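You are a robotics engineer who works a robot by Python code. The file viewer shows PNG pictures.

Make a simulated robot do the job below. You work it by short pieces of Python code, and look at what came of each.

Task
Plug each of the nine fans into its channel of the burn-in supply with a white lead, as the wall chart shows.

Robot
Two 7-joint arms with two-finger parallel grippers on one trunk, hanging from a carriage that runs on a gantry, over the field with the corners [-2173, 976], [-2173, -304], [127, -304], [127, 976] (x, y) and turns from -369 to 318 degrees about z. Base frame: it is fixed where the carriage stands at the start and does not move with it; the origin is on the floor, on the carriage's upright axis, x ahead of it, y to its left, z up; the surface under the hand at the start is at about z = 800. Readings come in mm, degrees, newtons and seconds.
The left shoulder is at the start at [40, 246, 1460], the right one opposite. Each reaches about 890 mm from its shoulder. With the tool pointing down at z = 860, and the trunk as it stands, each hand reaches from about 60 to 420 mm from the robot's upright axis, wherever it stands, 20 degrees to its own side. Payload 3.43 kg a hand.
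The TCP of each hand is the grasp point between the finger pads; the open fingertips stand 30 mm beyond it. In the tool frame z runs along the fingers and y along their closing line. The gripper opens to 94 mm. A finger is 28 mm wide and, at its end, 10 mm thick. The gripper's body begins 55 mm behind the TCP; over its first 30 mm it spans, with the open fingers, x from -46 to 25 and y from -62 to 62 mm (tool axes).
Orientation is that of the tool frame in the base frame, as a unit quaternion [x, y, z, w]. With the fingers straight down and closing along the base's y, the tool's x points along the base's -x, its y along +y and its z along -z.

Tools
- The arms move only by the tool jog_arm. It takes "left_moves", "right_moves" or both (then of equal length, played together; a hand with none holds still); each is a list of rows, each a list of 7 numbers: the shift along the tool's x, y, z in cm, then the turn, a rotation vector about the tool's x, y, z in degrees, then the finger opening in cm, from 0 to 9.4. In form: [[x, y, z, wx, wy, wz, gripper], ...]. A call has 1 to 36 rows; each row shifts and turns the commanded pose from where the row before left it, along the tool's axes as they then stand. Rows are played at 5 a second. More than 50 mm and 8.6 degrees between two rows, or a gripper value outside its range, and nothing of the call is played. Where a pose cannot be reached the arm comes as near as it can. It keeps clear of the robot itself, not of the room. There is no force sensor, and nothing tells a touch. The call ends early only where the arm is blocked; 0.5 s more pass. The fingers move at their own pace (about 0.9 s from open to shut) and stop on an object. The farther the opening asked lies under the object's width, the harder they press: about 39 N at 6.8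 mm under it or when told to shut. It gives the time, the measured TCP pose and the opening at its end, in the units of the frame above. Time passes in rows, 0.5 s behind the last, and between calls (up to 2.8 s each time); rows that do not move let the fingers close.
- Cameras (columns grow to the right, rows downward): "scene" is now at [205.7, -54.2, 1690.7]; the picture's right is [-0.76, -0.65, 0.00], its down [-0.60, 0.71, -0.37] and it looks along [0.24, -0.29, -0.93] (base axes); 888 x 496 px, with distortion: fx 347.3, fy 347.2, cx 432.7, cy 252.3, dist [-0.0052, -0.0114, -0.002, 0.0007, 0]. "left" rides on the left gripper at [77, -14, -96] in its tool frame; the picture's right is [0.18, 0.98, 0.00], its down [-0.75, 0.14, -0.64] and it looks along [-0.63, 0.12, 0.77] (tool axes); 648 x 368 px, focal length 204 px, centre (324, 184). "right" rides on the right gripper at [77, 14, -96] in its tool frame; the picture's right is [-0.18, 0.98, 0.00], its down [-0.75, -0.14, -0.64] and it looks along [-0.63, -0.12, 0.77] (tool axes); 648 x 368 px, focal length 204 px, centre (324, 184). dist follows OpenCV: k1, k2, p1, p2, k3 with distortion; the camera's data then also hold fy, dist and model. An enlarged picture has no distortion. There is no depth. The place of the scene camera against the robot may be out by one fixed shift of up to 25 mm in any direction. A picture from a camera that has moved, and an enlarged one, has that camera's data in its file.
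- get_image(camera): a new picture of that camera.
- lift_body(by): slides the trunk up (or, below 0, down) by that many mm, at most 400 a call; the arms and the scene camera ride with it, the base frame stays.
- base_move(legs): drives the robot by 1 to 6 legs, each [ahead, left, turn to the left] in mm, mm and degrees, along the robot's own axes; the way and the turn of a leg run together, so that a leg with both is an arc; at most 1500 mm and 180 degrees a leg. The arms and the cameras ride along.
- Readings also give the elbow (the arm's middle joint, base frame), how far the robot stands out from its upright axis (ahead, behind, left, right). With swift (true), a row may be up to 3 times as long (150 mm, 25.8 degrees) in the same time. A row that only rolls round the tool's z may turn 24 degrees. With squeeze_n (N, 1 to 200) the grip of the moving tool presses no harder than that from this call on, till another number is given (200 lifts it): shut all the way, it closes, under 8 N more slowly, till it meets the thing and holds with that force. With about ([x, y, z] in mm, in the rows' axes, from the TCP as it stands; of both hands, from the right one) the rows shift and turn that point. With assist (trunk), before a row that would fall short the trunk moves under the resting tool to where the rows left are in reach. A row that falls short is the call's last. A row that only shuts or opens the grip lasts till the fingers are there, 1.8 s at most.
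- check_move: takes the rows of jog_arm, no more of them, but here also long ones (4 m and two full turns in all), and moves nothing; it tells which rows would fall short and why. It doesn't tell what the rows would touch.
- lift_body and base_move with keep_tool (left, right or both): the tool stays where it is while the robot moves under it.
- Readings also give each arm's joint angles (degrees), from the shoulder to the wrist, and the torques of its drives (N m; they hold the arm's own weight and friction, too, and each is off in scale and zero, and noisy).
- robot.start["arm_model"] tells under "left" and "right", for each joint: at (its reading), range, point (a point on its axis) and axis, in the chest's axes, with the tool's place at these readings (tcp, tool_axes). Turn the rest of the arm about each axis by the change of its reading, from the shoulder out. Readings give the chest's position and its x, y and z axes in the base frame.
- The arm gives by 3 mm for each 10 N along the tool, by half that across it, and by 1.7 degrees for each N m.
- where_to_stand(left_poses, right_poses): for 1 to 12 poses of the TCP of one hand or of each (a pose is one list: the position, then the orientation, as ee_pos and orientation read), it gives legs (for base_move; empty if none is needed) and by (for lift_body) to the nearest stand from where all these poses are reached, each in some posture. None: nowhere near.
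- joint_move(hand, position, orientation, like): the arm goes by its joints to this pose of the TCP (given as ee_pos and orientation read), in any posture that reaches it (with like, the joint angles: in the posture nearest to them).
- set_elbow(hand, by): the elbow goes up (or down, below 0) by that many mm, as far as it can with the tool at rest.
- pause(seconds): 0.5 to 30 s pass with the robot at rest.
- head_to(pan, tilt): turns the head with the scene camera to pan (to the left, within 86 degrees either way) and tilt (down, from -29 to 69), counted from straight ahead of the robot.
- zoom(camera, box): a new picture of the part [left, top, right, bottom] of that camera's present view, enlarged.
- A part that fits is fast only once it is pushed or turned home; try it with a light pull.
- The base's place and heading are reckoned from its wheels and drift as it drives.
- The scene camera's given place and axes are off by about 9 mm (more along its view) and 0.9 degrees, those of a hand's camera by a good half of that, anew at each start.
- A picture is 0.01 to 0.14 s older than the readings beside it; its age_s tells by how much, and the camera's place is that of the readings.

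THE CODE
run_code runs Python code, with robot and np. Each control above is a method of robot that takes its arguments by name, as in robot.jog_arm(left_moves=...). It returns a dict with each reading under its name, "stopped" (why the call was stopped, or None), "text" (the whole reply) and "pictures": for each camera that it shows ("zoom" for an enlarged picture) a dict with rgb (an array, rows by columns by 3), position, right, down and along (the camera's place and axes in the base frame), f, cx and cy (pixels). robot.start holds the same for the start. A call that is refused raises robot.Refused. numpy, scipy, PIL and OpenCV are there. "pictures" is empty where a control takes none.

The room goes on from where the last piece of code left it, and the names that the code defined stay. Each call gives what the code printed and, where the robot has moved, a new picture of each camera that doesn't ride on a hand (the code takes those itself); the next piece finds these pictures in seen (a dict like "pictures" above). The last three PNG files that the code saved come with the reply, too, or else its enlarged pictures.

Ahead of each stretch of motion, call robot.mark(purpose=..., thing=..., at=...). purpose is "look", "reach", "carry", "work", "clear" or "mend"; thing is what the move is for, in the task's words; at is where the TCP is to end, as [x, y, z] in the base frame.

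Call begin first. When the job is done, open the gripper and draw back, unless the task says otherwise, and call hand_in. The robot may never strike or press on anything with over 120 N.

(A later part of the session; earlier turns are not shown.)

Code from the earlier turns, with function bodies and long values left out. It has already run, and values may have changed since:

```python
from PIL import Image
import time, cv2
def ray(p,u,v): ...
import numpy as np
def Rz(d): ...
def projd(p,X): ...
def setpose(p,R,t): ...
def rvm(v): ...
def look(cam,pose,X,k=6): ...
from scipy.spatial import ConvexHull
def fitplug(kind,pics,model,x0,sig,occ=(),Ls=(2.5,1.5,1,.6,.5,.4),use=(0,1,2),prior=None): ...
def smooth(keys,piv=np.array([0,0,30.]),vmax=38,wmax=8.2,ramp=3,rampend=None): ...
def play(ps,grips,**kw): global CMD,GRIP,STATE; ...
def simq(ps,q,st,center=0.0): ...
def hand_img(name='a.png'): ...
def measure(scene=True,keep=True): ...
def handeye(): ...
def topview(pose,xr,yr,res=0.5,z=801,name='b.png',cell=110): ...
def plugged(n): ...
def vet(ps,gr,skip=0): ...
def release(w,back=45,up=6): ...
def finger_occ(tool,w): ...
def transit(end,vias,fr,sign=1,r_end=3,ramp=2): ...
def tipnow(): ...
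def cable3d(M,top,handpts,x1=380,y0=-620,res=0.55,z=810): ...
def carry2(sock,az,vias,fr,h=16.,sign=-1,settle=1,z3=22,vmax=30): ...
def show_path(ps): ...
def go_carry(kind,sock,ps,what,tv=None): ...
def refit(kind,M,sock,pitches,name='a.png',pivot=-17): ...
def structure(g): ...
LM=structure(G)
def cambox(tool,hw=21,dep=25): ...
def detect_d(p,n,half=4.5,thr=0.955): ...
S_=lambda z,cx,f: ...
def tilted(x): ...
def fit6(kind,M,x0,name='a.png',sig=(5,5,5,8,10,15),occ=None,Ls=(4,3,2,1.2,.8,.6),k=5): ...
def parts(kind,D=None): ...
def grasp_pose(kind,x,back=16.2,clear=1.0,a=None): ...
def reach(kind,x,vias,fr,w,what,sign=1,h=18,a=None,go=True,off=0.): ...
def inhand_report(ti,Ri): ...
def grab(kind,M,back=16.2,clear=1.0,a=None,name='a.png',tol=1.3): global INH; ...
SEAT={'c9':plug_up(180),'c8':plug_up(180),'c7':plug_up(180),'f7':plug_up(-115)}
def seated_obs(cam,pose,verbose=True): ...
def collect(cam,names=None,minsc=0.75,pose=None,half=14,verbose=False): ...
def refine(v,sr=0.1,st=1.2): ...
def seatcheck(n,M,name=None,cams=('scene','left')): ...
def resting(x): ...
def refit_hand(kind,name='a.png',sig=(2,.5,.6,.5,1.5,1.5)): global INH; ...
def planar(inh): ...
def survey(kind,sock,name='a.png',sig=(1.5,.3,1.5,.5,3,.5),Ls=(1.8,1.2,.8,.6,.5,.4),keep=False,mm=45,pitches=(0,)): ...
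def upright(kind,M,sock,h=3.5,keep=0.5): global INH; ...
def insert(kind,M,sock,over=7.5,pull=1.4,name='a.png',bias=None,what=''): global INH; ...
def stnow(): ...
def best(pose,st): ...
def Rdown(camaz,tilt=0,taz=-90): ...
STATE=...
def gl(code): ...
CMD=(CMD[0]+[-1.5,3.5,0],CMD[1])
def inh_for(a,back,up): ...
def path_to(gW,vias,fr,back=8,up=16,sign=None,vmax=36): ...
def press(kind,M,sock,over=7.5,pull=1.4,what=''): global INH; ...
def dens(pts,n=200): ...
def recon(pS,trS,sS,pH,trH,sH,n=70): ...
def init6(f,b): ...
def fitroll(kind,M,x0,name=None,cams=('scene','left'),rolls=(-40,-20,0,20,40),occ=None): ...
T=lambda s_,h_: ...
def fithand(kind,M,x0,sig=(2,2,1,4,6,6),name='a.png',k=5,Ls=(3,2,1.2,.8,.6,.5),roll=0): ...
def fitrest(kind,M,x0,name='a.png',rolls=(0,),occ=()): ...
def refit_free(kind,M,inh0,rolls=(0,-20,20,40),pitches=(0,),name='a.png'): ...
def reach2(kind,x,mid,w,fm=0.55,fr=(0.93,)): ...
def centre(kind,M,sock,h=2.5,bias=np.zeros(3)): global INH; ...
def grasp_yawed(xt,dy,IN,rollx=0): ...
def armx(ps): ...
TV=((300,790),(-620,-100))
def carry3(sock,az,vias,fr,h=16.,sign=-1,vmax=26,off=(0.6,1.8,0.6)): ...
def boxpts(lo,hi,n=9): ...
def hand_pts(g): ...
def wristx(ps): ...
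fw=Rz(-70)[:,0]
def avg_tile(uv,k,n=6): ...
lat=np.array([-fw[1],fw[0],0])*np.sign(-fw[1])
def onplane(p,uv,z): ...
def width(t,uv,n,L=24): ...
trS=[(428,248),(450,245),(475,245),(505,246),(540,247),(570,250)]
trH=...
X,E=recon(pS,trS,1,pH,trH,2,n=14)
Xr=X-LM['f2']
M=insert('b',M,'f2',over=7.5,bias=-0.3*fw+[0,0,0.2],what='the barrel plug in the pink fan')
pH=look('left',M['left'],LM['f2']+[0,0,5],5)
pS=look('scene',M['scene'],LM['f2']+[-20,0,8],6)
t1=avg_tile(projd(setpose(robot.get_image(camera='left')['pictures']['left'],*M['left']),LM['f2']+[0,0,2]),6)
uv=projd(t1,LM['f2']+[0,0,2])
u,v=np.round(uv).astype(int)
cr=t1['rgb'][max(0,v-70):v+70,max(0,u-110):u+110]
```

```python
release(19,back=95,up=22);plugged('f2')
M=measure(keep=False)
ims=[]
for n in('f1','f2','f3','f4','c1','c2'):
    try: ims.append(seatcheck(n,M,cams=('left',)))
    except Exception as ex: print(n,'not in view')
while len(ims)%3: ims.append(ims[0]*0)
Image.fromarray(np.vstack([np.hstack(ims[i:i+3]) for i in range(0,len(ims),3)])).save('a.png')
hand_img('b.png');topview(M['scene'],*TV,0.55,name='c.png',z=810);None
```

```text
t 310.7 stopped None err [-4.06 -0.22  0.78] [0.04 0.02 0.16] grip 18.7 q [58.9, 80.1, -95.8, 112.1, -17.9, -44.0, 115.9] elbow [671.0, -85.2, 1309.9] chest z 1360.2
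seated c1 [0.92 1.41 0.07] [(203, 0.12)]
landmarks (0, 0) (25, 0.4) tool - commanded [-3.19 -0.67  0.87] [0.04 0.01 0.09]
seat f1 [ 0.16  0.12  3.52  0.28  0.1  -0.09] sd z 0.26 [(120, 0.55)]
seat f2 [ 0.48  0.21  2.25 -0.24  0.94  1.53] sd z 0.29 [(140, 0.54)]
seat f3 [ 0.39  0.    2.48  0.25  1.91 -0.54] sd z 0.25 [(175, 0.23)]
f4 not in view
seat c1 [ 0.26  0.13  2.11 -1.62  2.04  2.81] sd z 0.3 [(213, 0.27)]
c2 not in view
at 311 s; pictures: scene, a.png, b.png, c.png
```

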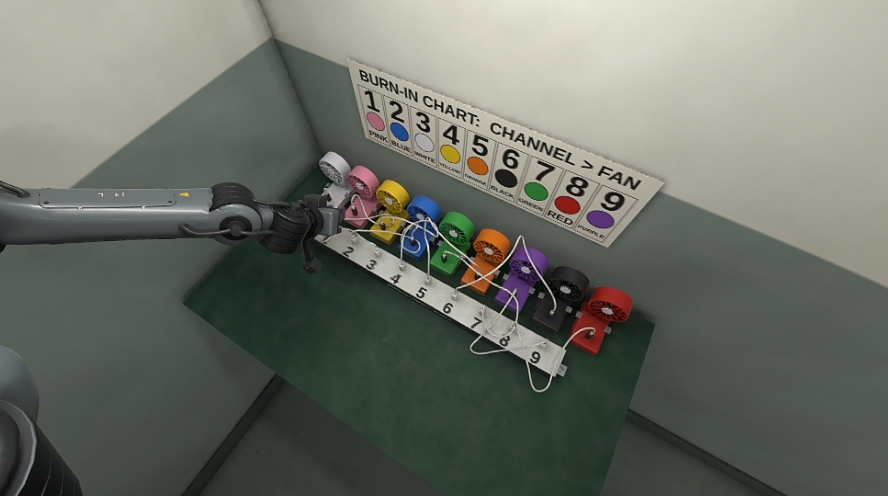

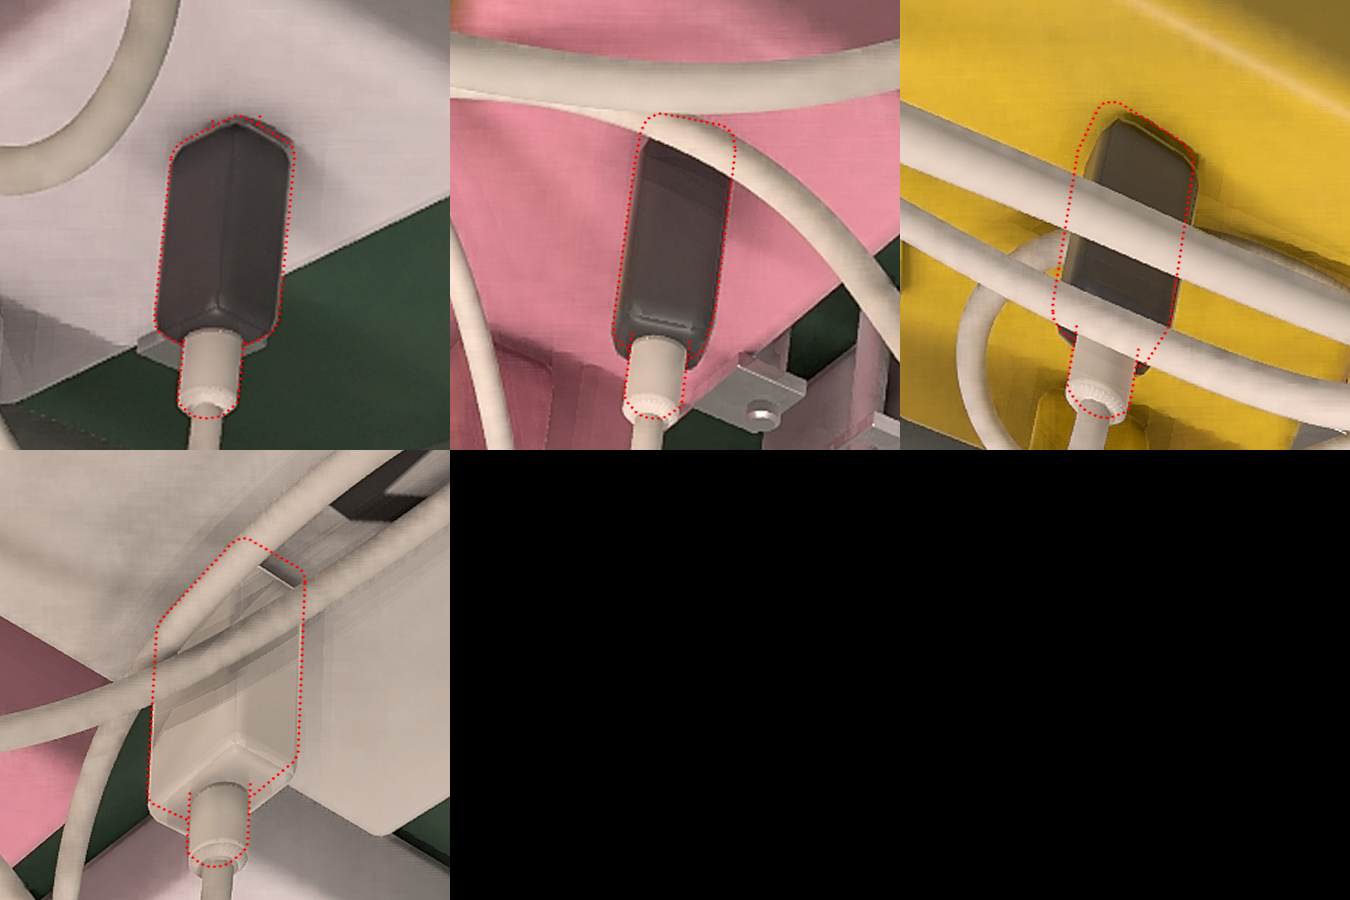

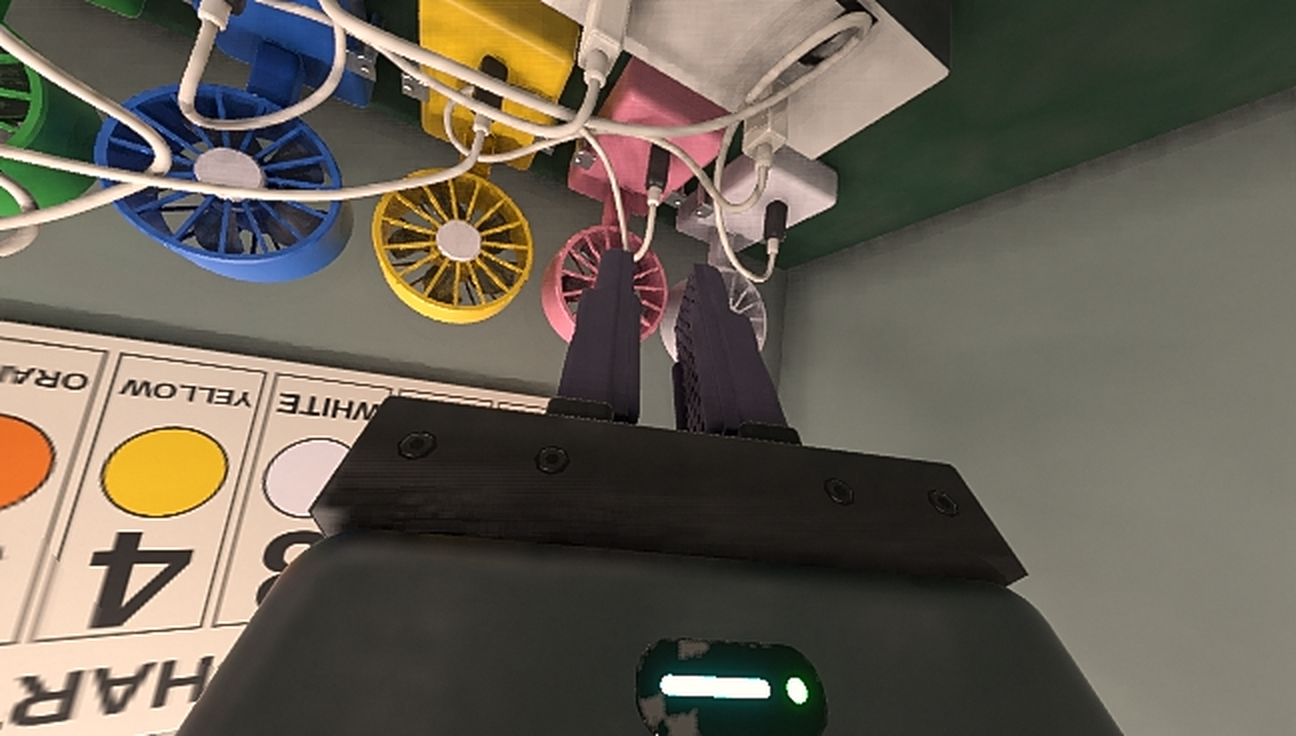

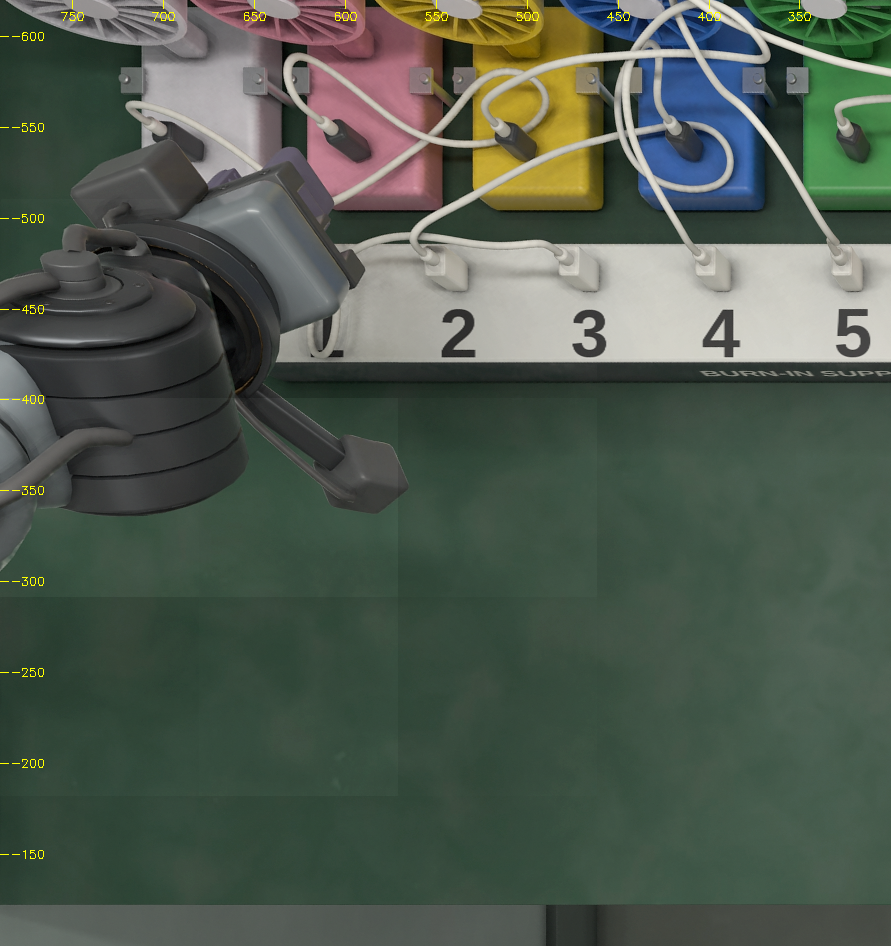

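```python
pv=np.array([0,0,30.]);A=CMD[0]+CMD[1]@pv
for tip,daz in (((470,-300,950),-32),((440,-310,945),-30)):
    R1=Rz(daz)@CMD[1];end=(np.array(tip,float)-R1@pv,R1)
    Rm=Rz(daz*0.3)@CMD[1];mid=(A+[-22,62,16]-Rm@pv,Rm)
    ps=smooth([CMD,mid,end],piv=pv,vmax=36,wmax=8.4,ramp=2,rampend=3)+[end]
    gr=np.minimum(94,np.linspace(19,140,len(ps)))
    vet(ps,gr);print(simq(ps,np.array(STATE['left_joint angles']),stnow(),0.0).round()[-1],armx(ps).max())
    Rc,tc=handeye();print('cam',end[0]+end[1]@tc)
```

```text
8 rows; every row is in reach {'finger': (58.6, 'plug_c2', 0), 'body': (127.7, 'plug_c3', 0), 'cam': (148.8, 'supply', 0)}
[  47.  100. -109.  135.   14.  -26.   69.    0.] 685.0
cam [ 481.85 -160.37  996.46]
9 rows; every row is in reach {'finger': (58.1, 'plug_c2', 0), 'body': (126.4, 'plug_c3', 0), 'cam': (147.1, 'supply', 0)}
[  47.   94. -109.  136.   17.  -34.   70.    0.] 685.0
cam [ 446.96 -170.04  991.46]
at 311 s; pictures: scene
```

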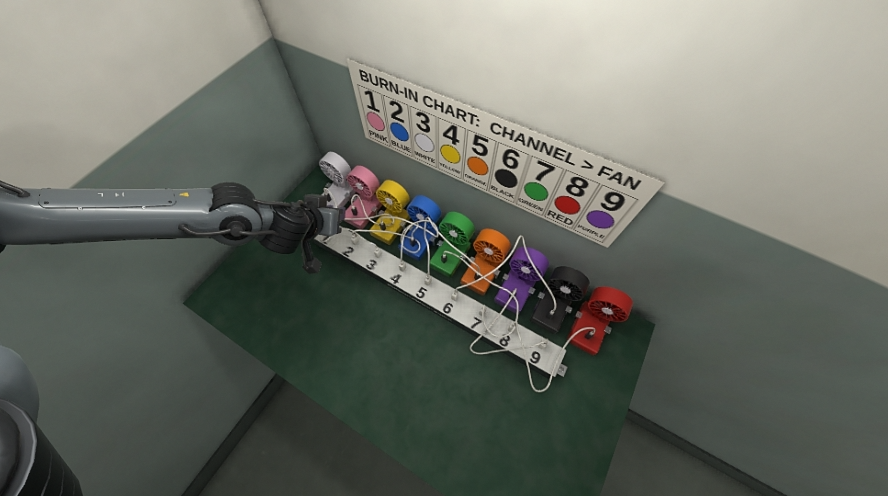

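```python
R1=Rz(-32)@CMD[1];end=(np.array([470,-300,940.])-R1@pv,R1);Rm=Rz(-10)@CMD[1];mid=(A+[-22,62,14]-Rm@pv,Rm)
ps=smooth([CMD,mid,end],piv=pv,vmax=36,wmax=8.4,ramp=2,rampend=3)+[end]
gr=np.array([19,19]+[94]*(len(ps)-2))
if vet(ps,gr):
    robot.mark(purpose='clear',thing='the plugged leads, job done',at=end[0].tolist())
    play(ps,gr);M=measure(keep=False);hand_img('b.png')
    topview(M['scene'],(-120,760),(-640,-330),0.62,name='c.png',z=830)
    ims=[]
    for n in ['c%d'%i for i in range(1,10)]+['f%d'%i for i in range(1,10)]:
        try: ims.append(cv2.resize(seatcheck(n,M,cams=('left',)),(230,230),interpolation=cv2.INTER_AREA))
        except Exception as ex: print(n,'not in view');ims.append(np.zeros((230,230,3),np.uint8))
    Image.fromarray(np.vstack([np.hstack(ims[i:i+6]) for i in range(0,18,6)])).save('a.png')
```

```text
8 rows; every row is in reach {'finger': (58.2, 'plug_c2', 0), 'body': (127.4, 'plug_c3', 0), 'cam': (148.7, 'supply', 0)}
t 312.5 stopped None err [-2.39  0.78  0.28] [-0.12  0.16  0.19] grip 94.1 q [48.4, 99.0, -111.6, 134.6, 15.7, -26.3, 68.9] elbow [684.1, 13.2, 1362.1] chest z 1355.1
landmarks (27, 0.43) (25, 0.34) tool - commanded [-2.53 -0.23 -0.07] [-0.15  0.21  0.2 ]
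seat c1 [ 0.12  0.04  0.34 -0.76  1.88  1.15] sd z 0.22 [(112, 0.6)]
seat c2 [-0.22 -0.03  0.17  0.16 -0.86 -0.26] sd z 0.27 [(106, 0.66)]
seat c3 [ 0.08  0.01 -0.14  0.02  0.85  0.1 ] sd z 0.33 [(103, 0.61)]
seat c4 [-0.07  0.04  0.38 -0.03 -0.4   0.23] sd z 0.25 [(103, 0.76)]
seat c5 [-0.   -0.   -0.32  0.07  0.31 -0.62] sd z 0.26 [(48, 0.67)]
seat c6 [-0.03  0.04  0.37 -0.18 -0.33  0.14] sd z 0.19 [(107, 0.76)]
seat c7 [ 0.06 -0.05  0.33  0.08  0.06  0.28] sd z 0.18 [(111, 0.7)]
seat c8 [ 0.05 -0.05  0.37  0.43  0.27 -0.05] sd z 0.17 [(114, 0.66)]
seat c9 [ 0.06 -0.12  0.28  0.11 -0.02 -0.39] sd z 0.14 [(117, 0.82)]
seat f1 [-0.06 -0.05  0.54  0.16 -0.34  0.9 ] sd z 0.24 [(87, 0.6)]
seat f2 [-0.06 -0.02  0.24  0.02 -0.05 -0.58] sd z 0.29 [(35, 0.63)]
seat f3 [-0.08 -0.    0.27  0.1  -0.5   0.22] sd z 0.26 [(81, 0.86)]
seat f4 [-0.02  0.01  0.37  0.02 -0.09 -0.59] sd z 0.29 [(77, 0.84)]
seat f5 [-0.05  0.02  0.03  0.   -0.03 -0.45] sd z 0.26 [(46, 0.87)]
seat f6 [-0.05  0.03  0.13 -0.26 -0.4  -0.86] sd z 0.27 [(53, 0.57)]
seat f7 [-0.08  0.06  0.77 -0.12 -0.1  -0.03] sd z 0.29 [(79, 0.72)]
seat f8 [-0.05  0.06 -0.2  -0.22 -0.17 -0.01] sd z 0.26 [(73, 0.6)]
seat f9 [-0.02  0.02  0.09  0.77  0.54 -0.01] sd z 0.2 [(84, 0.68)]
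at 313 s; pictures: scene, b.png, c.png, a.png
```

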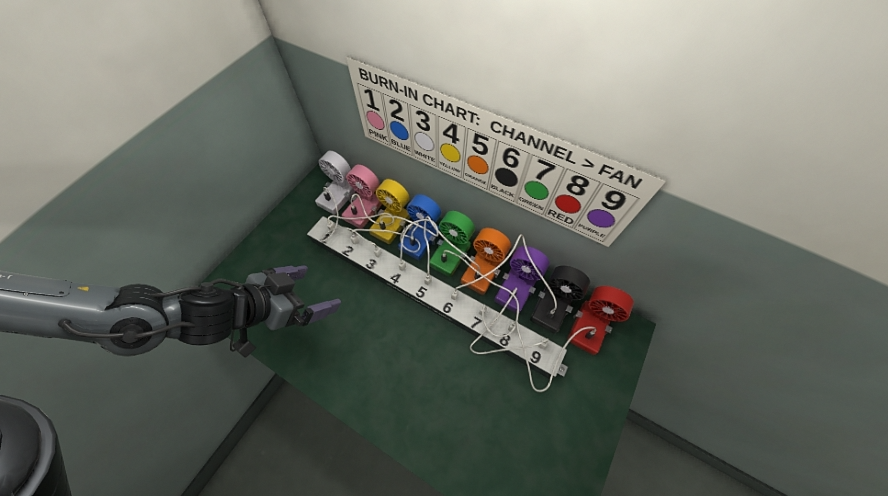

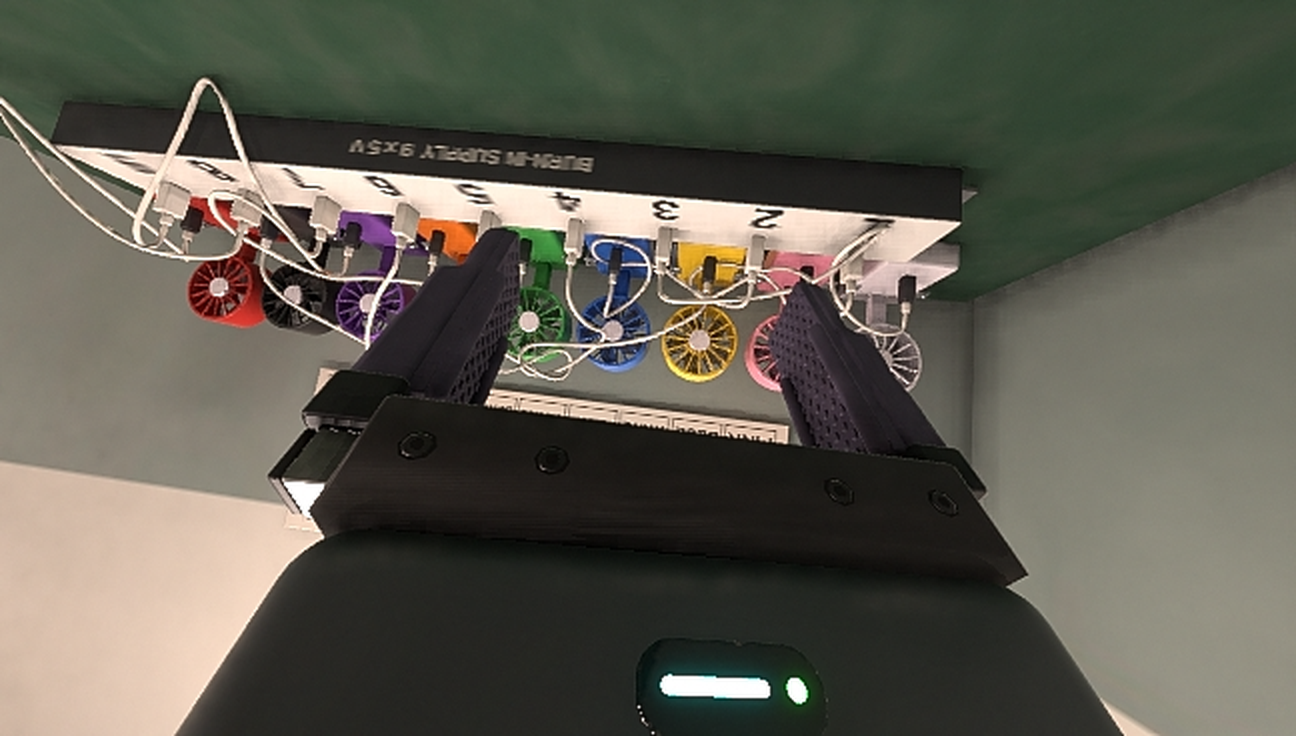

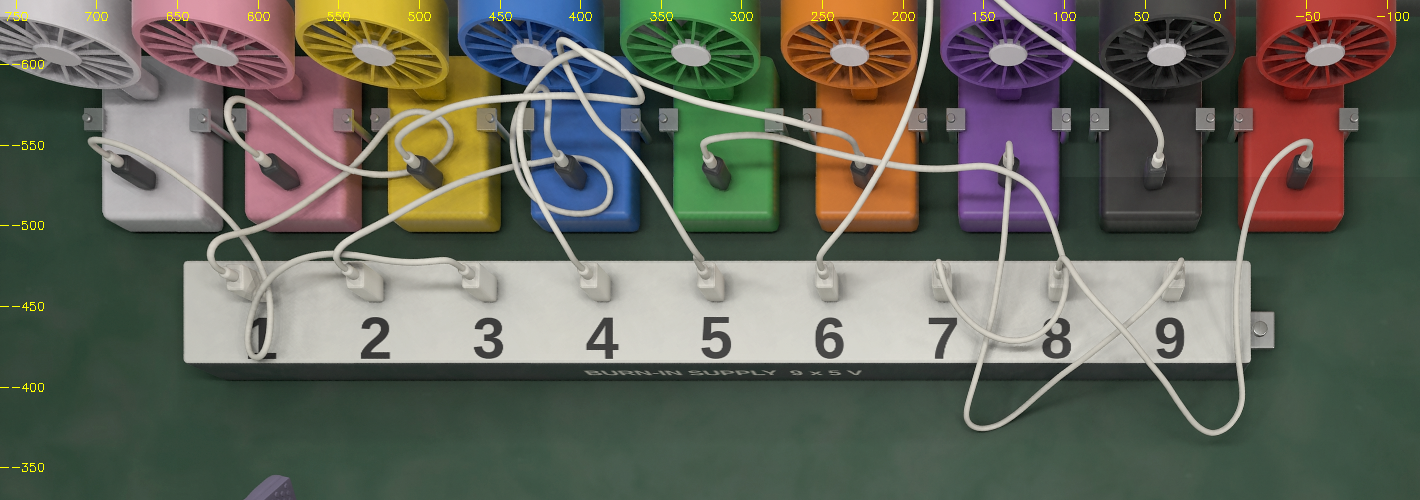

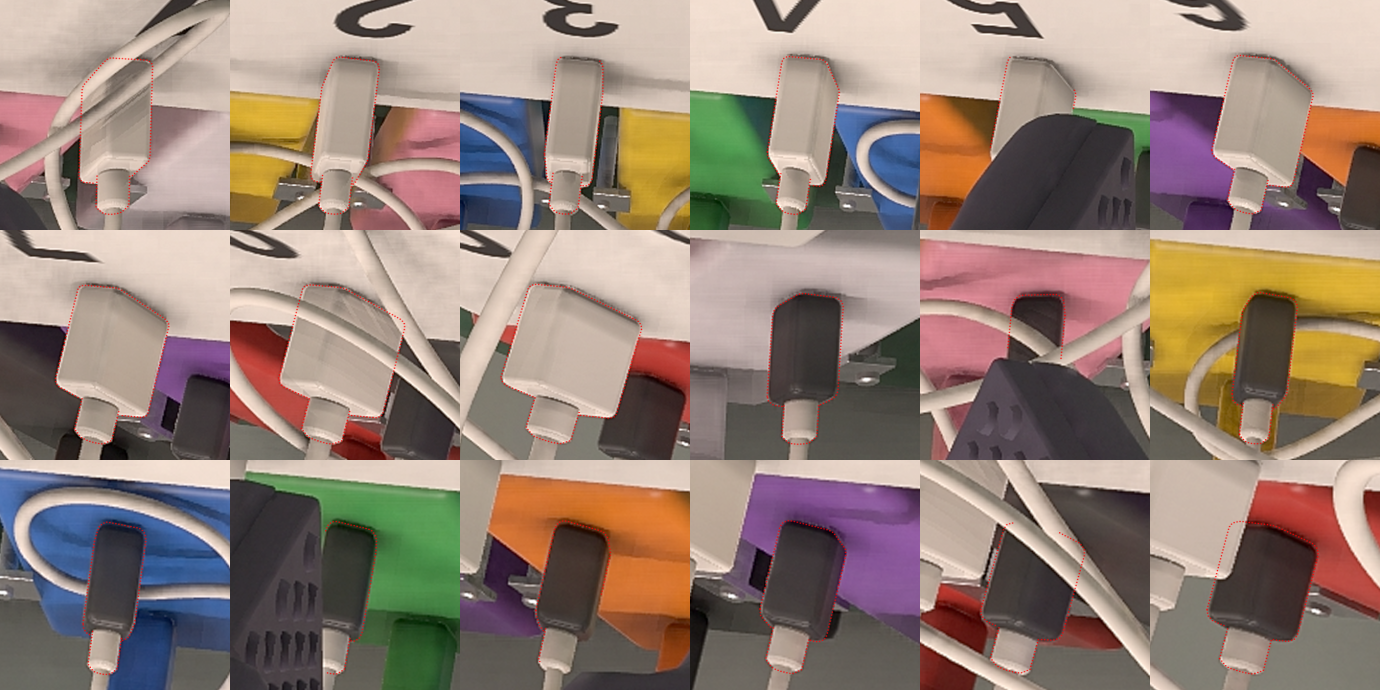

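```python
full=setpose(robot.get_image(camera='left')['pictures']['left'],*M['left'])
def seat2(n,cams=('left',),k=6,Ls=(1.5,1,.7,.5,.4)):
    kind='u' if n[0]=='c' else 'b';c=LM[n]+[0,0,12];pl=[]
    for cam in cams:
        ts=[look(cam,M[cam],c,k) for _ in range(3)];t=dict(ts[0]);t['rgb']=np.mean([a['rgb'].astype(float) for a in ts],0).round().astype(np.uint8);pl.append(t)
    surf=ConvexHull(LM[n]+np.array([[x,y,z] for x in(-30,30) for y in(-30,30) for z in(-20,0.1)])).equations;occ=[surf]+finger_occ(M['tool'],STATE['left_grip_width']+.8)
    md=lambda e:(rvm(e[3:6])@SEAT[n],LM[n]+e[:3],None)
    e,sd,info=fitplug(kind,pl,md,np.zeros(6),[.2,.2,3,1,1,4],occ=occ,Ls=Ls);print('seat',n,e,'sd z',round(sd[2],2),info)
    t=pl[0];uv=projd(t,LM[n]+[0,0,14]);s=t['f']/np.linalg.norm(LM[n]-np.array(t['position']))
    sc=14/s;Mx=np.array([[sc,0,225-uv[0]*sc],[0,sc,330-uv[1]*sc]]);return cv2.warpAffine(t['rgb'],Mx,(450,700),flags=cv2.INTER_CUBIC)
ims=[seat2(n) for n in('f7','f6','f1')]
for n in('f9','f8','f5','f4','f3','f2'): seat2(n)
Image.fromarray((np.clip(np.hstack(ims)/200,0,1)**0.75*255).astype(np.uint8)).save('a.png')
r=robot.get_image(camera='right')['pictures']['right'];Image.fromarray(r['rgb']).resize((1296,736),Image.LANCZOS).save('b.png')
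```

```text
seat f7 [-0.04  0.03  0.61 -0.13 -0.09 -0.15] sd z 0.23 [(94, 0.73)]
seat f6 [-0.1   0.07  0.19 -0.19 -0.34 -3.61] sd z 0.21 [(64, 0.91)]
seat f1 [-0.11 -0.06 -0.07  0.17 -0.27  5.95] sd z 0.25 [(105, 0.71)]
seat f9 [-0.02  0.02  0.12  0.89  0.61 -0.28] sd z 0.16 [(101, 0.64)]
seat f8 [-0.01  0.02 -0.11 -0.17 -0.15  0.05] sd z 0.21 [(99, 0.49)]
seat f5 [-0.02  0.01  0.07  0.01 -0.06  0.21] sd z 0.22 [(55, 0.87)]
seat f4 [-0.02  0.01  0.21  0.03  0.02 -2.84] sd z 0.23 [(92, 0.78)]
seat f3 [-0.08 -0.    0.34  0.1  -0.44  2.04] sd z 0.21 [(98, 0.79)]
seat f2 [-0.07 -0.02  0.23  0.04 -0.1  -2.4 ] sd z 0.22 [(42, 0.64)]
at 313 s; pictures: a.png, b.png
```

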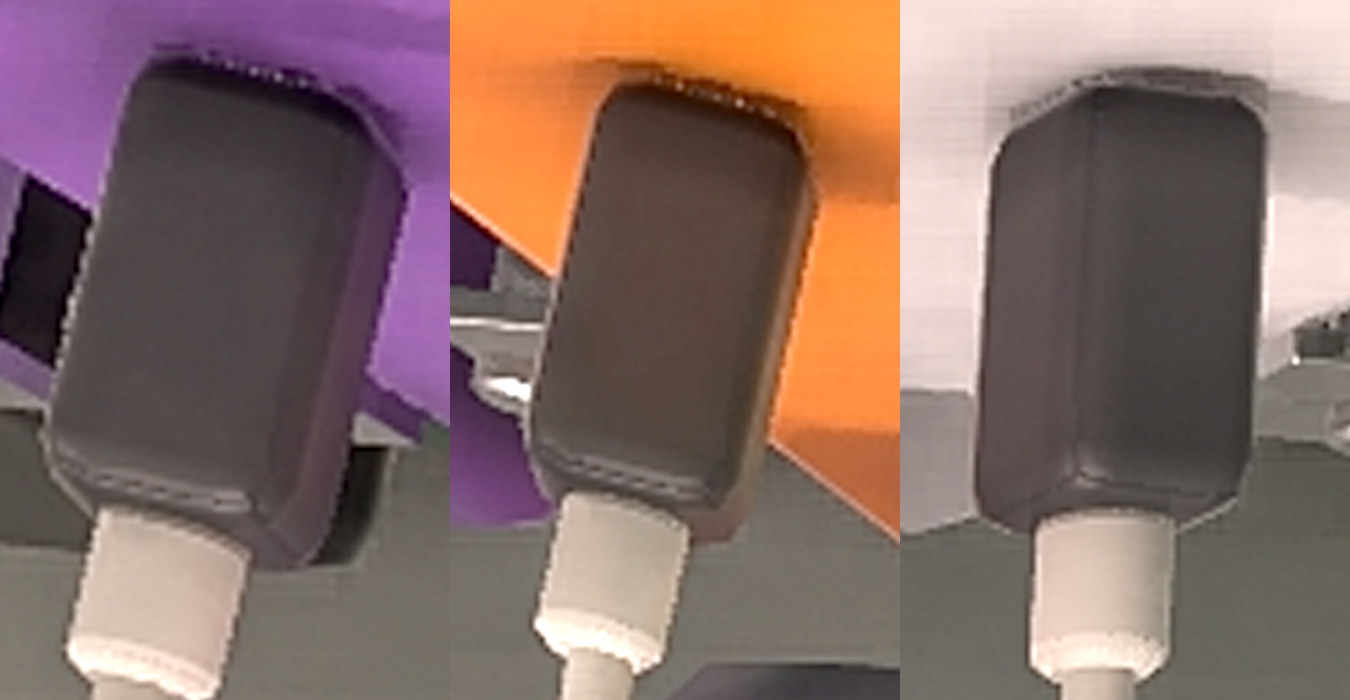

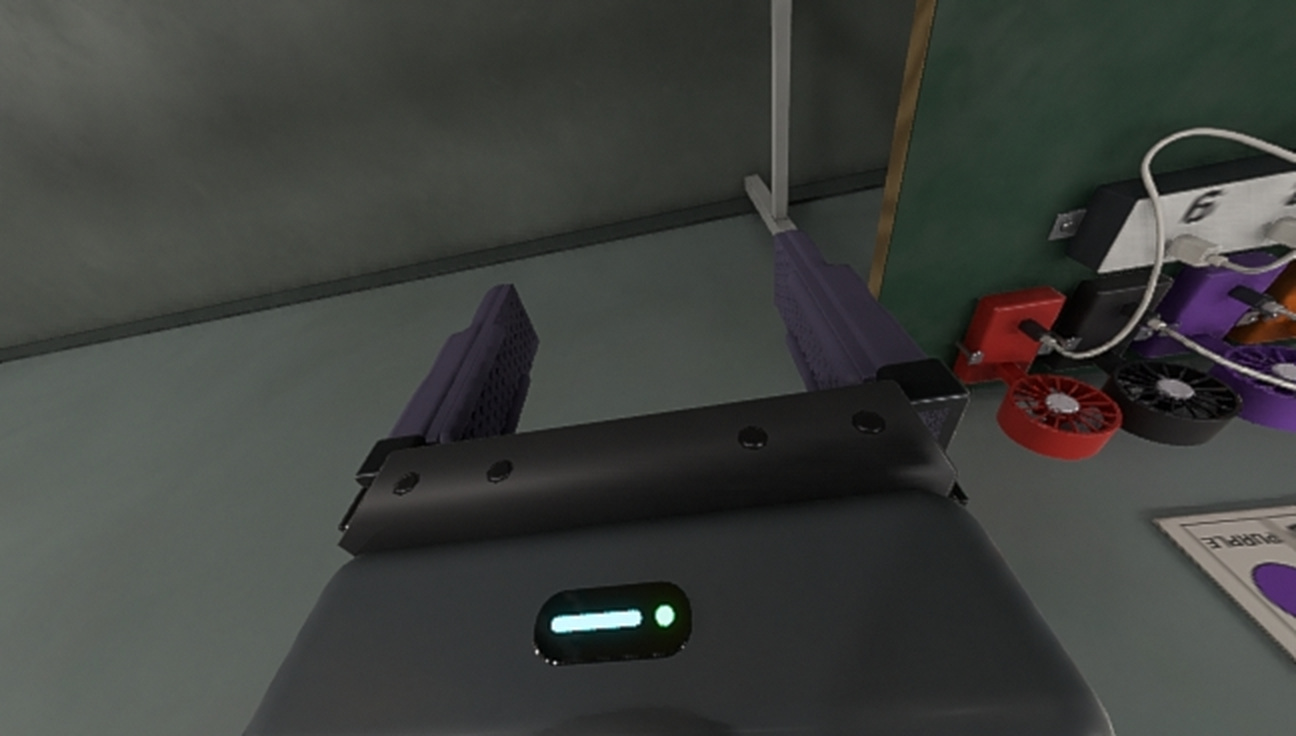

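```python
def collar(n,r=3.25):
    c=LM[n]+[0,0,22];ts=[look('left',M['left'],c,6) for _ in range(4)];t=ts[0];im=np.mean([a['rgb'].astype(np.float32) for a in ts],0)
    o=np.array(t['position']);h=(o-LM[n])*[1,1,0];h/=np.linalg.norm(h);out=[]
    for ang in (-35,-20,-7,7,20,35):
        zs=np.arange(22,29,0.05);P=LM[n]+Rz(ang)@h*r+zs[:,None]*[0,0,1];uv=np.array([projd(t,p_) for p_ in P],np.float32)
        g=cv2.remap(im,uv[None,:,0].copy(),uv[None,:,1].copy(),cv2.INTER_LINEAR)[0].mean(1);lo,hi=np.median(g[:25]),np.median(g[-25:])
        k=np.argmax(g>(lo+hi)/2);out.append(zs[k] if hi-lo>35 else np.nan)
    return np.round(np.nanmedian(out),2),np.round(out,2)
for n in('f1','f3','f4','f5','f6','f7','f8','f9'): print(n,*collar(n))
```

```text
f1 26.38 [26.3  26.45 26.4  26.4  26.35 26.1 ]
f3 26.08 [23.8  26.1  26.05 26.2  26.15 26.  ]
f4 25.48 [24.05 24.3  24.5  26.65 26.55 26.45]
f5 23.88 [23.5  23.7  23.8  23.95 24.75 26.  ]
f6 26.28 [26.25 26.2  26.15 26.4  26.35 26.3 ]
f7 26.4 [23.7  26.4  26.4  26.4  26.5  26.25]
f8 26.48 [26.55 26.45 26.55 26.5  23.75 26.35]
f9 26.33 [26.3  26.35 26.4  26.15 26.3  26.55]
at 313 s; pictures: 8839_zoom.png, 8841_zoom.png, 8843_zoom.png
```

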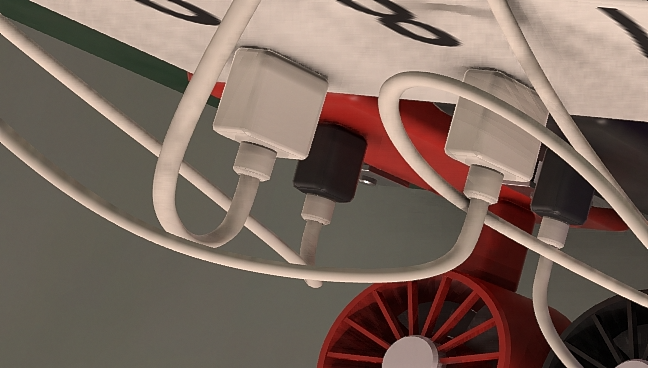

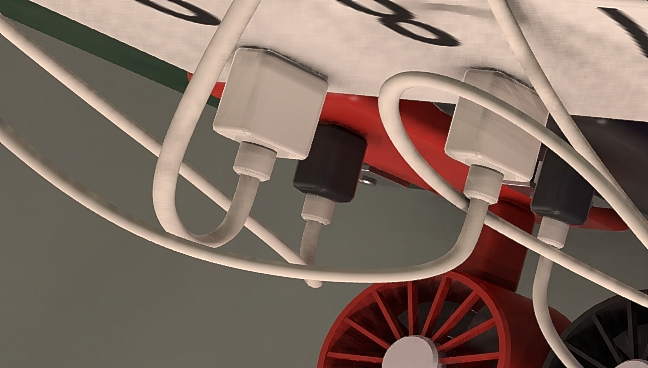

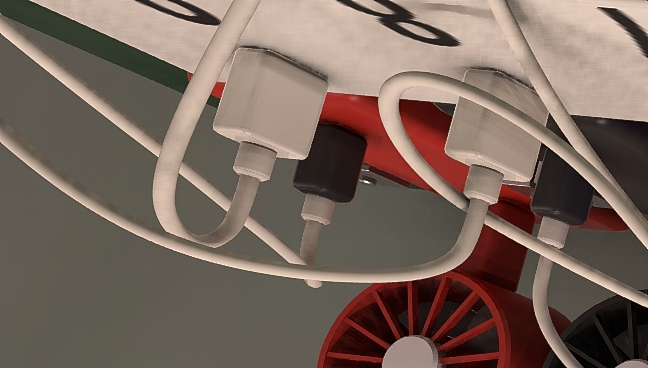

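```python
def collar(n,r=3.25):
    c=LM[n]+[0,0,22];ts=[look('left',M['left'],c,6) for _ in range(4)];t=ts[0];im=np.mean([a['rgb'].astype(np.float32) for a in ts],0)
    o=np.array(t['position']);h=(o-LM[n])*[1,1,0];h/=np.linalg.norm(h);out=[]
    for ang in (-35,-20,-7,7,20,35):
        zs=np.arange(25.2,27.6,0.02);P=LM[n]+Rz(ang)@h*r+zs[:,None]*[0,0,1];uv=np.array([projd(t,p_) for p_ in P],np.float32)
        g=cv2.GaussianBlur(cv2.remap(im,uv[None,:,0].copy(),uv[None,:,1].copy(),cv2.INTER_CUBIC),(0,0),5)[0].mean(1);out.append(zs[np.gradient(g).argmax()])
    return np.round(np.median(out),2),np.round(out,2)
for n in('f1','f3','f4','f5','f6','f7','f8','f9'): print(n,*collar(n))
ims=[seat2(n)[:260] for n in('f5','f4','f3','f2','f6','f7')]
Image.fromarray((np.clip(np.vstack([np.hstack(ims[:3]),np.hstack(ims[3:])])/200,0,1)**0.75*255).astype(np.uint8)).save('a.png')
z=robot.zoom(camera='scene',box=[335,50,675,250])['pictures']['zoom']['rgb'];Image.fromarray(z).resize((z.shape[1]*3//2,z.shape[0]*3//2),Image.LANCZOS).save('b.png')
z=robot.zoom(camera='scene',box=[375,190,535,300])['pictures']['zoom']['rgb'];Image.fromarray(z).resize((z.shape[1]*3//2,z.shape[0]*3//2),Image.LANCZOS).save('c.png')
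```

```text
f1 26.45 [26.16 26.48 26.52 26.5  26.42 25.96]
f3 26.11 [25.96 26.04 25.96 26.3  26.32 26.18]
f4 26.34 [26.26 26.82 26.38 26.76 26.3  26.26]
f5 26.27 [26.42 26.42 26.34 25.88 26.2  25.76]
f6 26.05 [26.08 26.08 26.02 25.96 26.44 25.92]
f7 26.3 [26.06 26.5  26.38 26.16 26.58 26.22]
f8 26.53 [26.56 26.56 26.54 26.52 26.42 26.1 ]
f9 26.34 [26.32 26.36 26.38 26.1  26.12 26.56]
seat f5 [-0.01  0.01  0.07  0.01 -0.05 -0.26] sd z 0.22 [(55, 0.91)]
seat f4 [-0.02  0.01  0.19  0.    0.02 -2.73] sd z 0.23 [(92, 0.75)]
seat f3 [-0.09 -0.    0.32  0.11 -0.46  2.14] sd z 0.21 [(98, 0.83)]
seat f2 [-0.07 -0.02  0.22  0.04 -0.11 -2.41] sd z 0.22 [(42, 0.69)]
seat f6 [-0.09  0.06  0.19 -0.19 -0.35 -3.73] sd z 0.21 [(64, 0.88)]
seat f7 [-0.04  0.03  0.58 -0.14 -0.09 -0.2 ] sd z 0.21 [(94, 0.77)]
at 313 s; pictures: a.png, b.png, c.png
```

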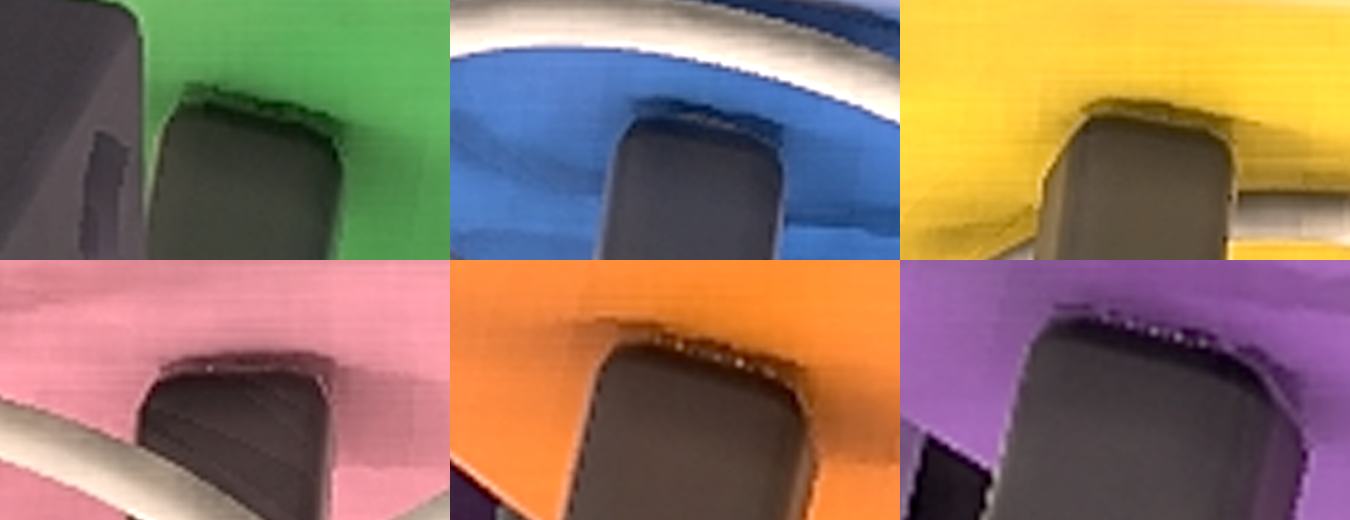

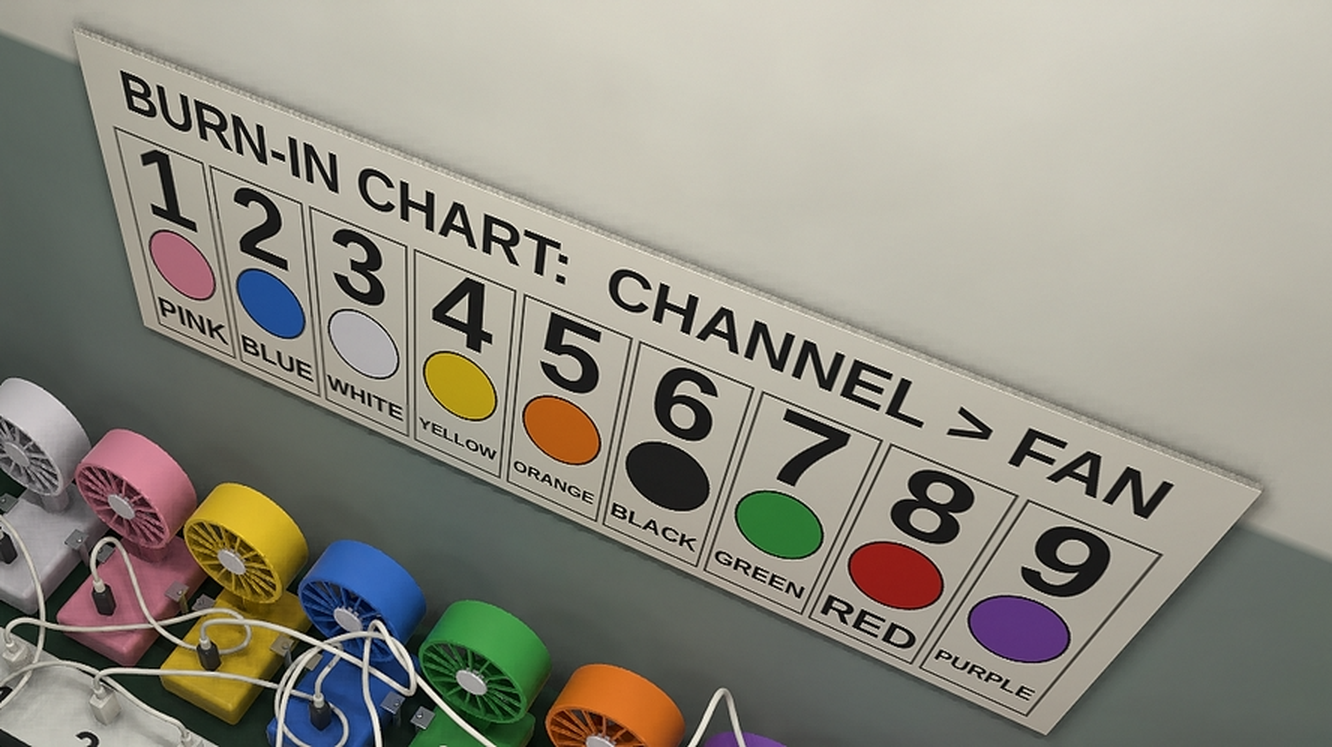

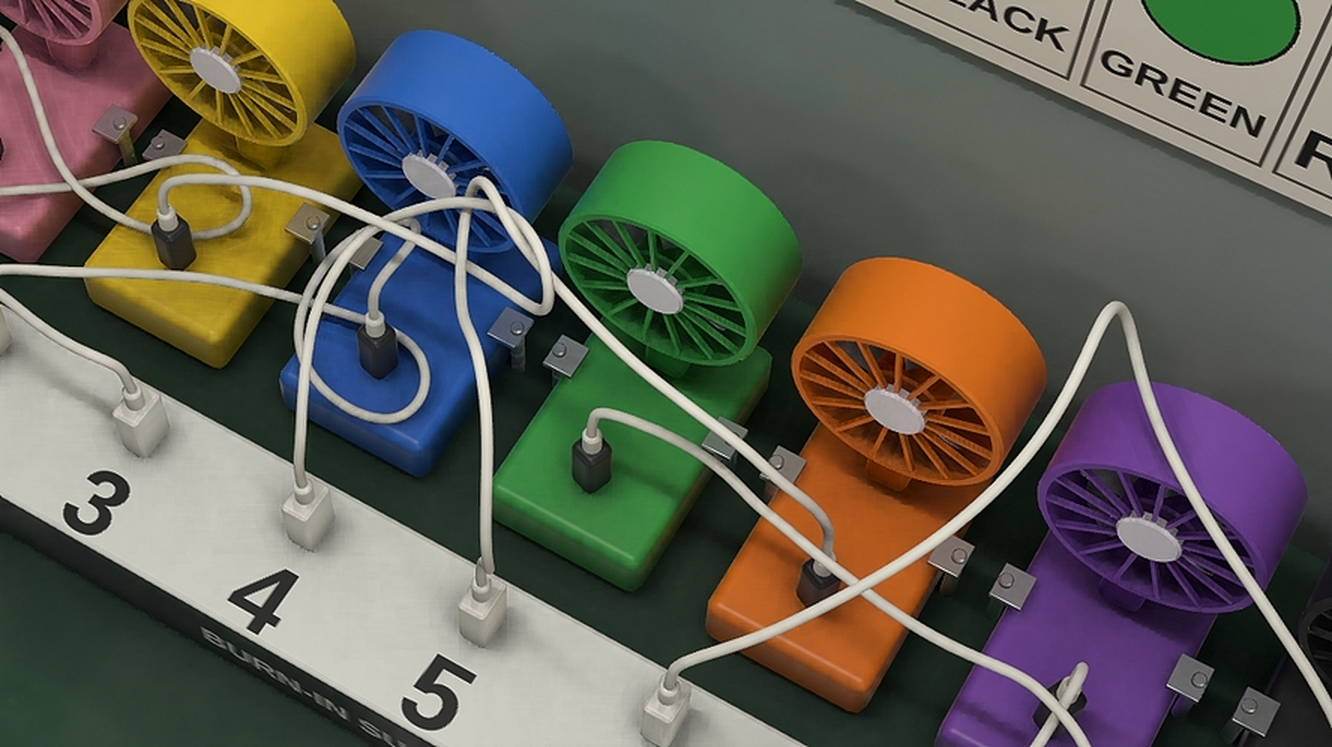

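```python
def rot(t): return np.ascontiguousarray(t['rgb'][::-1,::-1])
a=look('left',M['left'],np.array([375,-525,905.]),4.2);Image.fromarray(rot(a)).resize((1296,736),Image.LANCZOS).save('a.png')
s1=look('scene',M['scene'],np.array([365,-530,915.]),6);uv=projd(s1,np.array([365,-530,915.]));u,v=np.round(uv).astype(int)
s2=look('scene',M['scene'],np.array([110,-455,870.]),6);uv=projd(s2,np.array([110,-455,870.]));u2,v2=np.round(uv).astype(int)
Image.fromarray(np.hstack([cv2.resize(s1['rgb'][v-90:v+90,u-90:u+90],(700,700),interpolation=cv2.INTER_LANCZOS4),cv2.resize(s2['rgb'][v2-110:v2+110,u2-110:u2+110],(700,700),interpolation=cv2.INTER_LANCZOS4)])).save('b.png')
a=look('left',M['left'],np.array([120,-450,860.]),3.5);Image.fromarray(rot(a)).resize((1296,736),Image.LANCZOS).save('c.png')
```

```text
at 313 s; pictures: a.png, b.png, c.png
```

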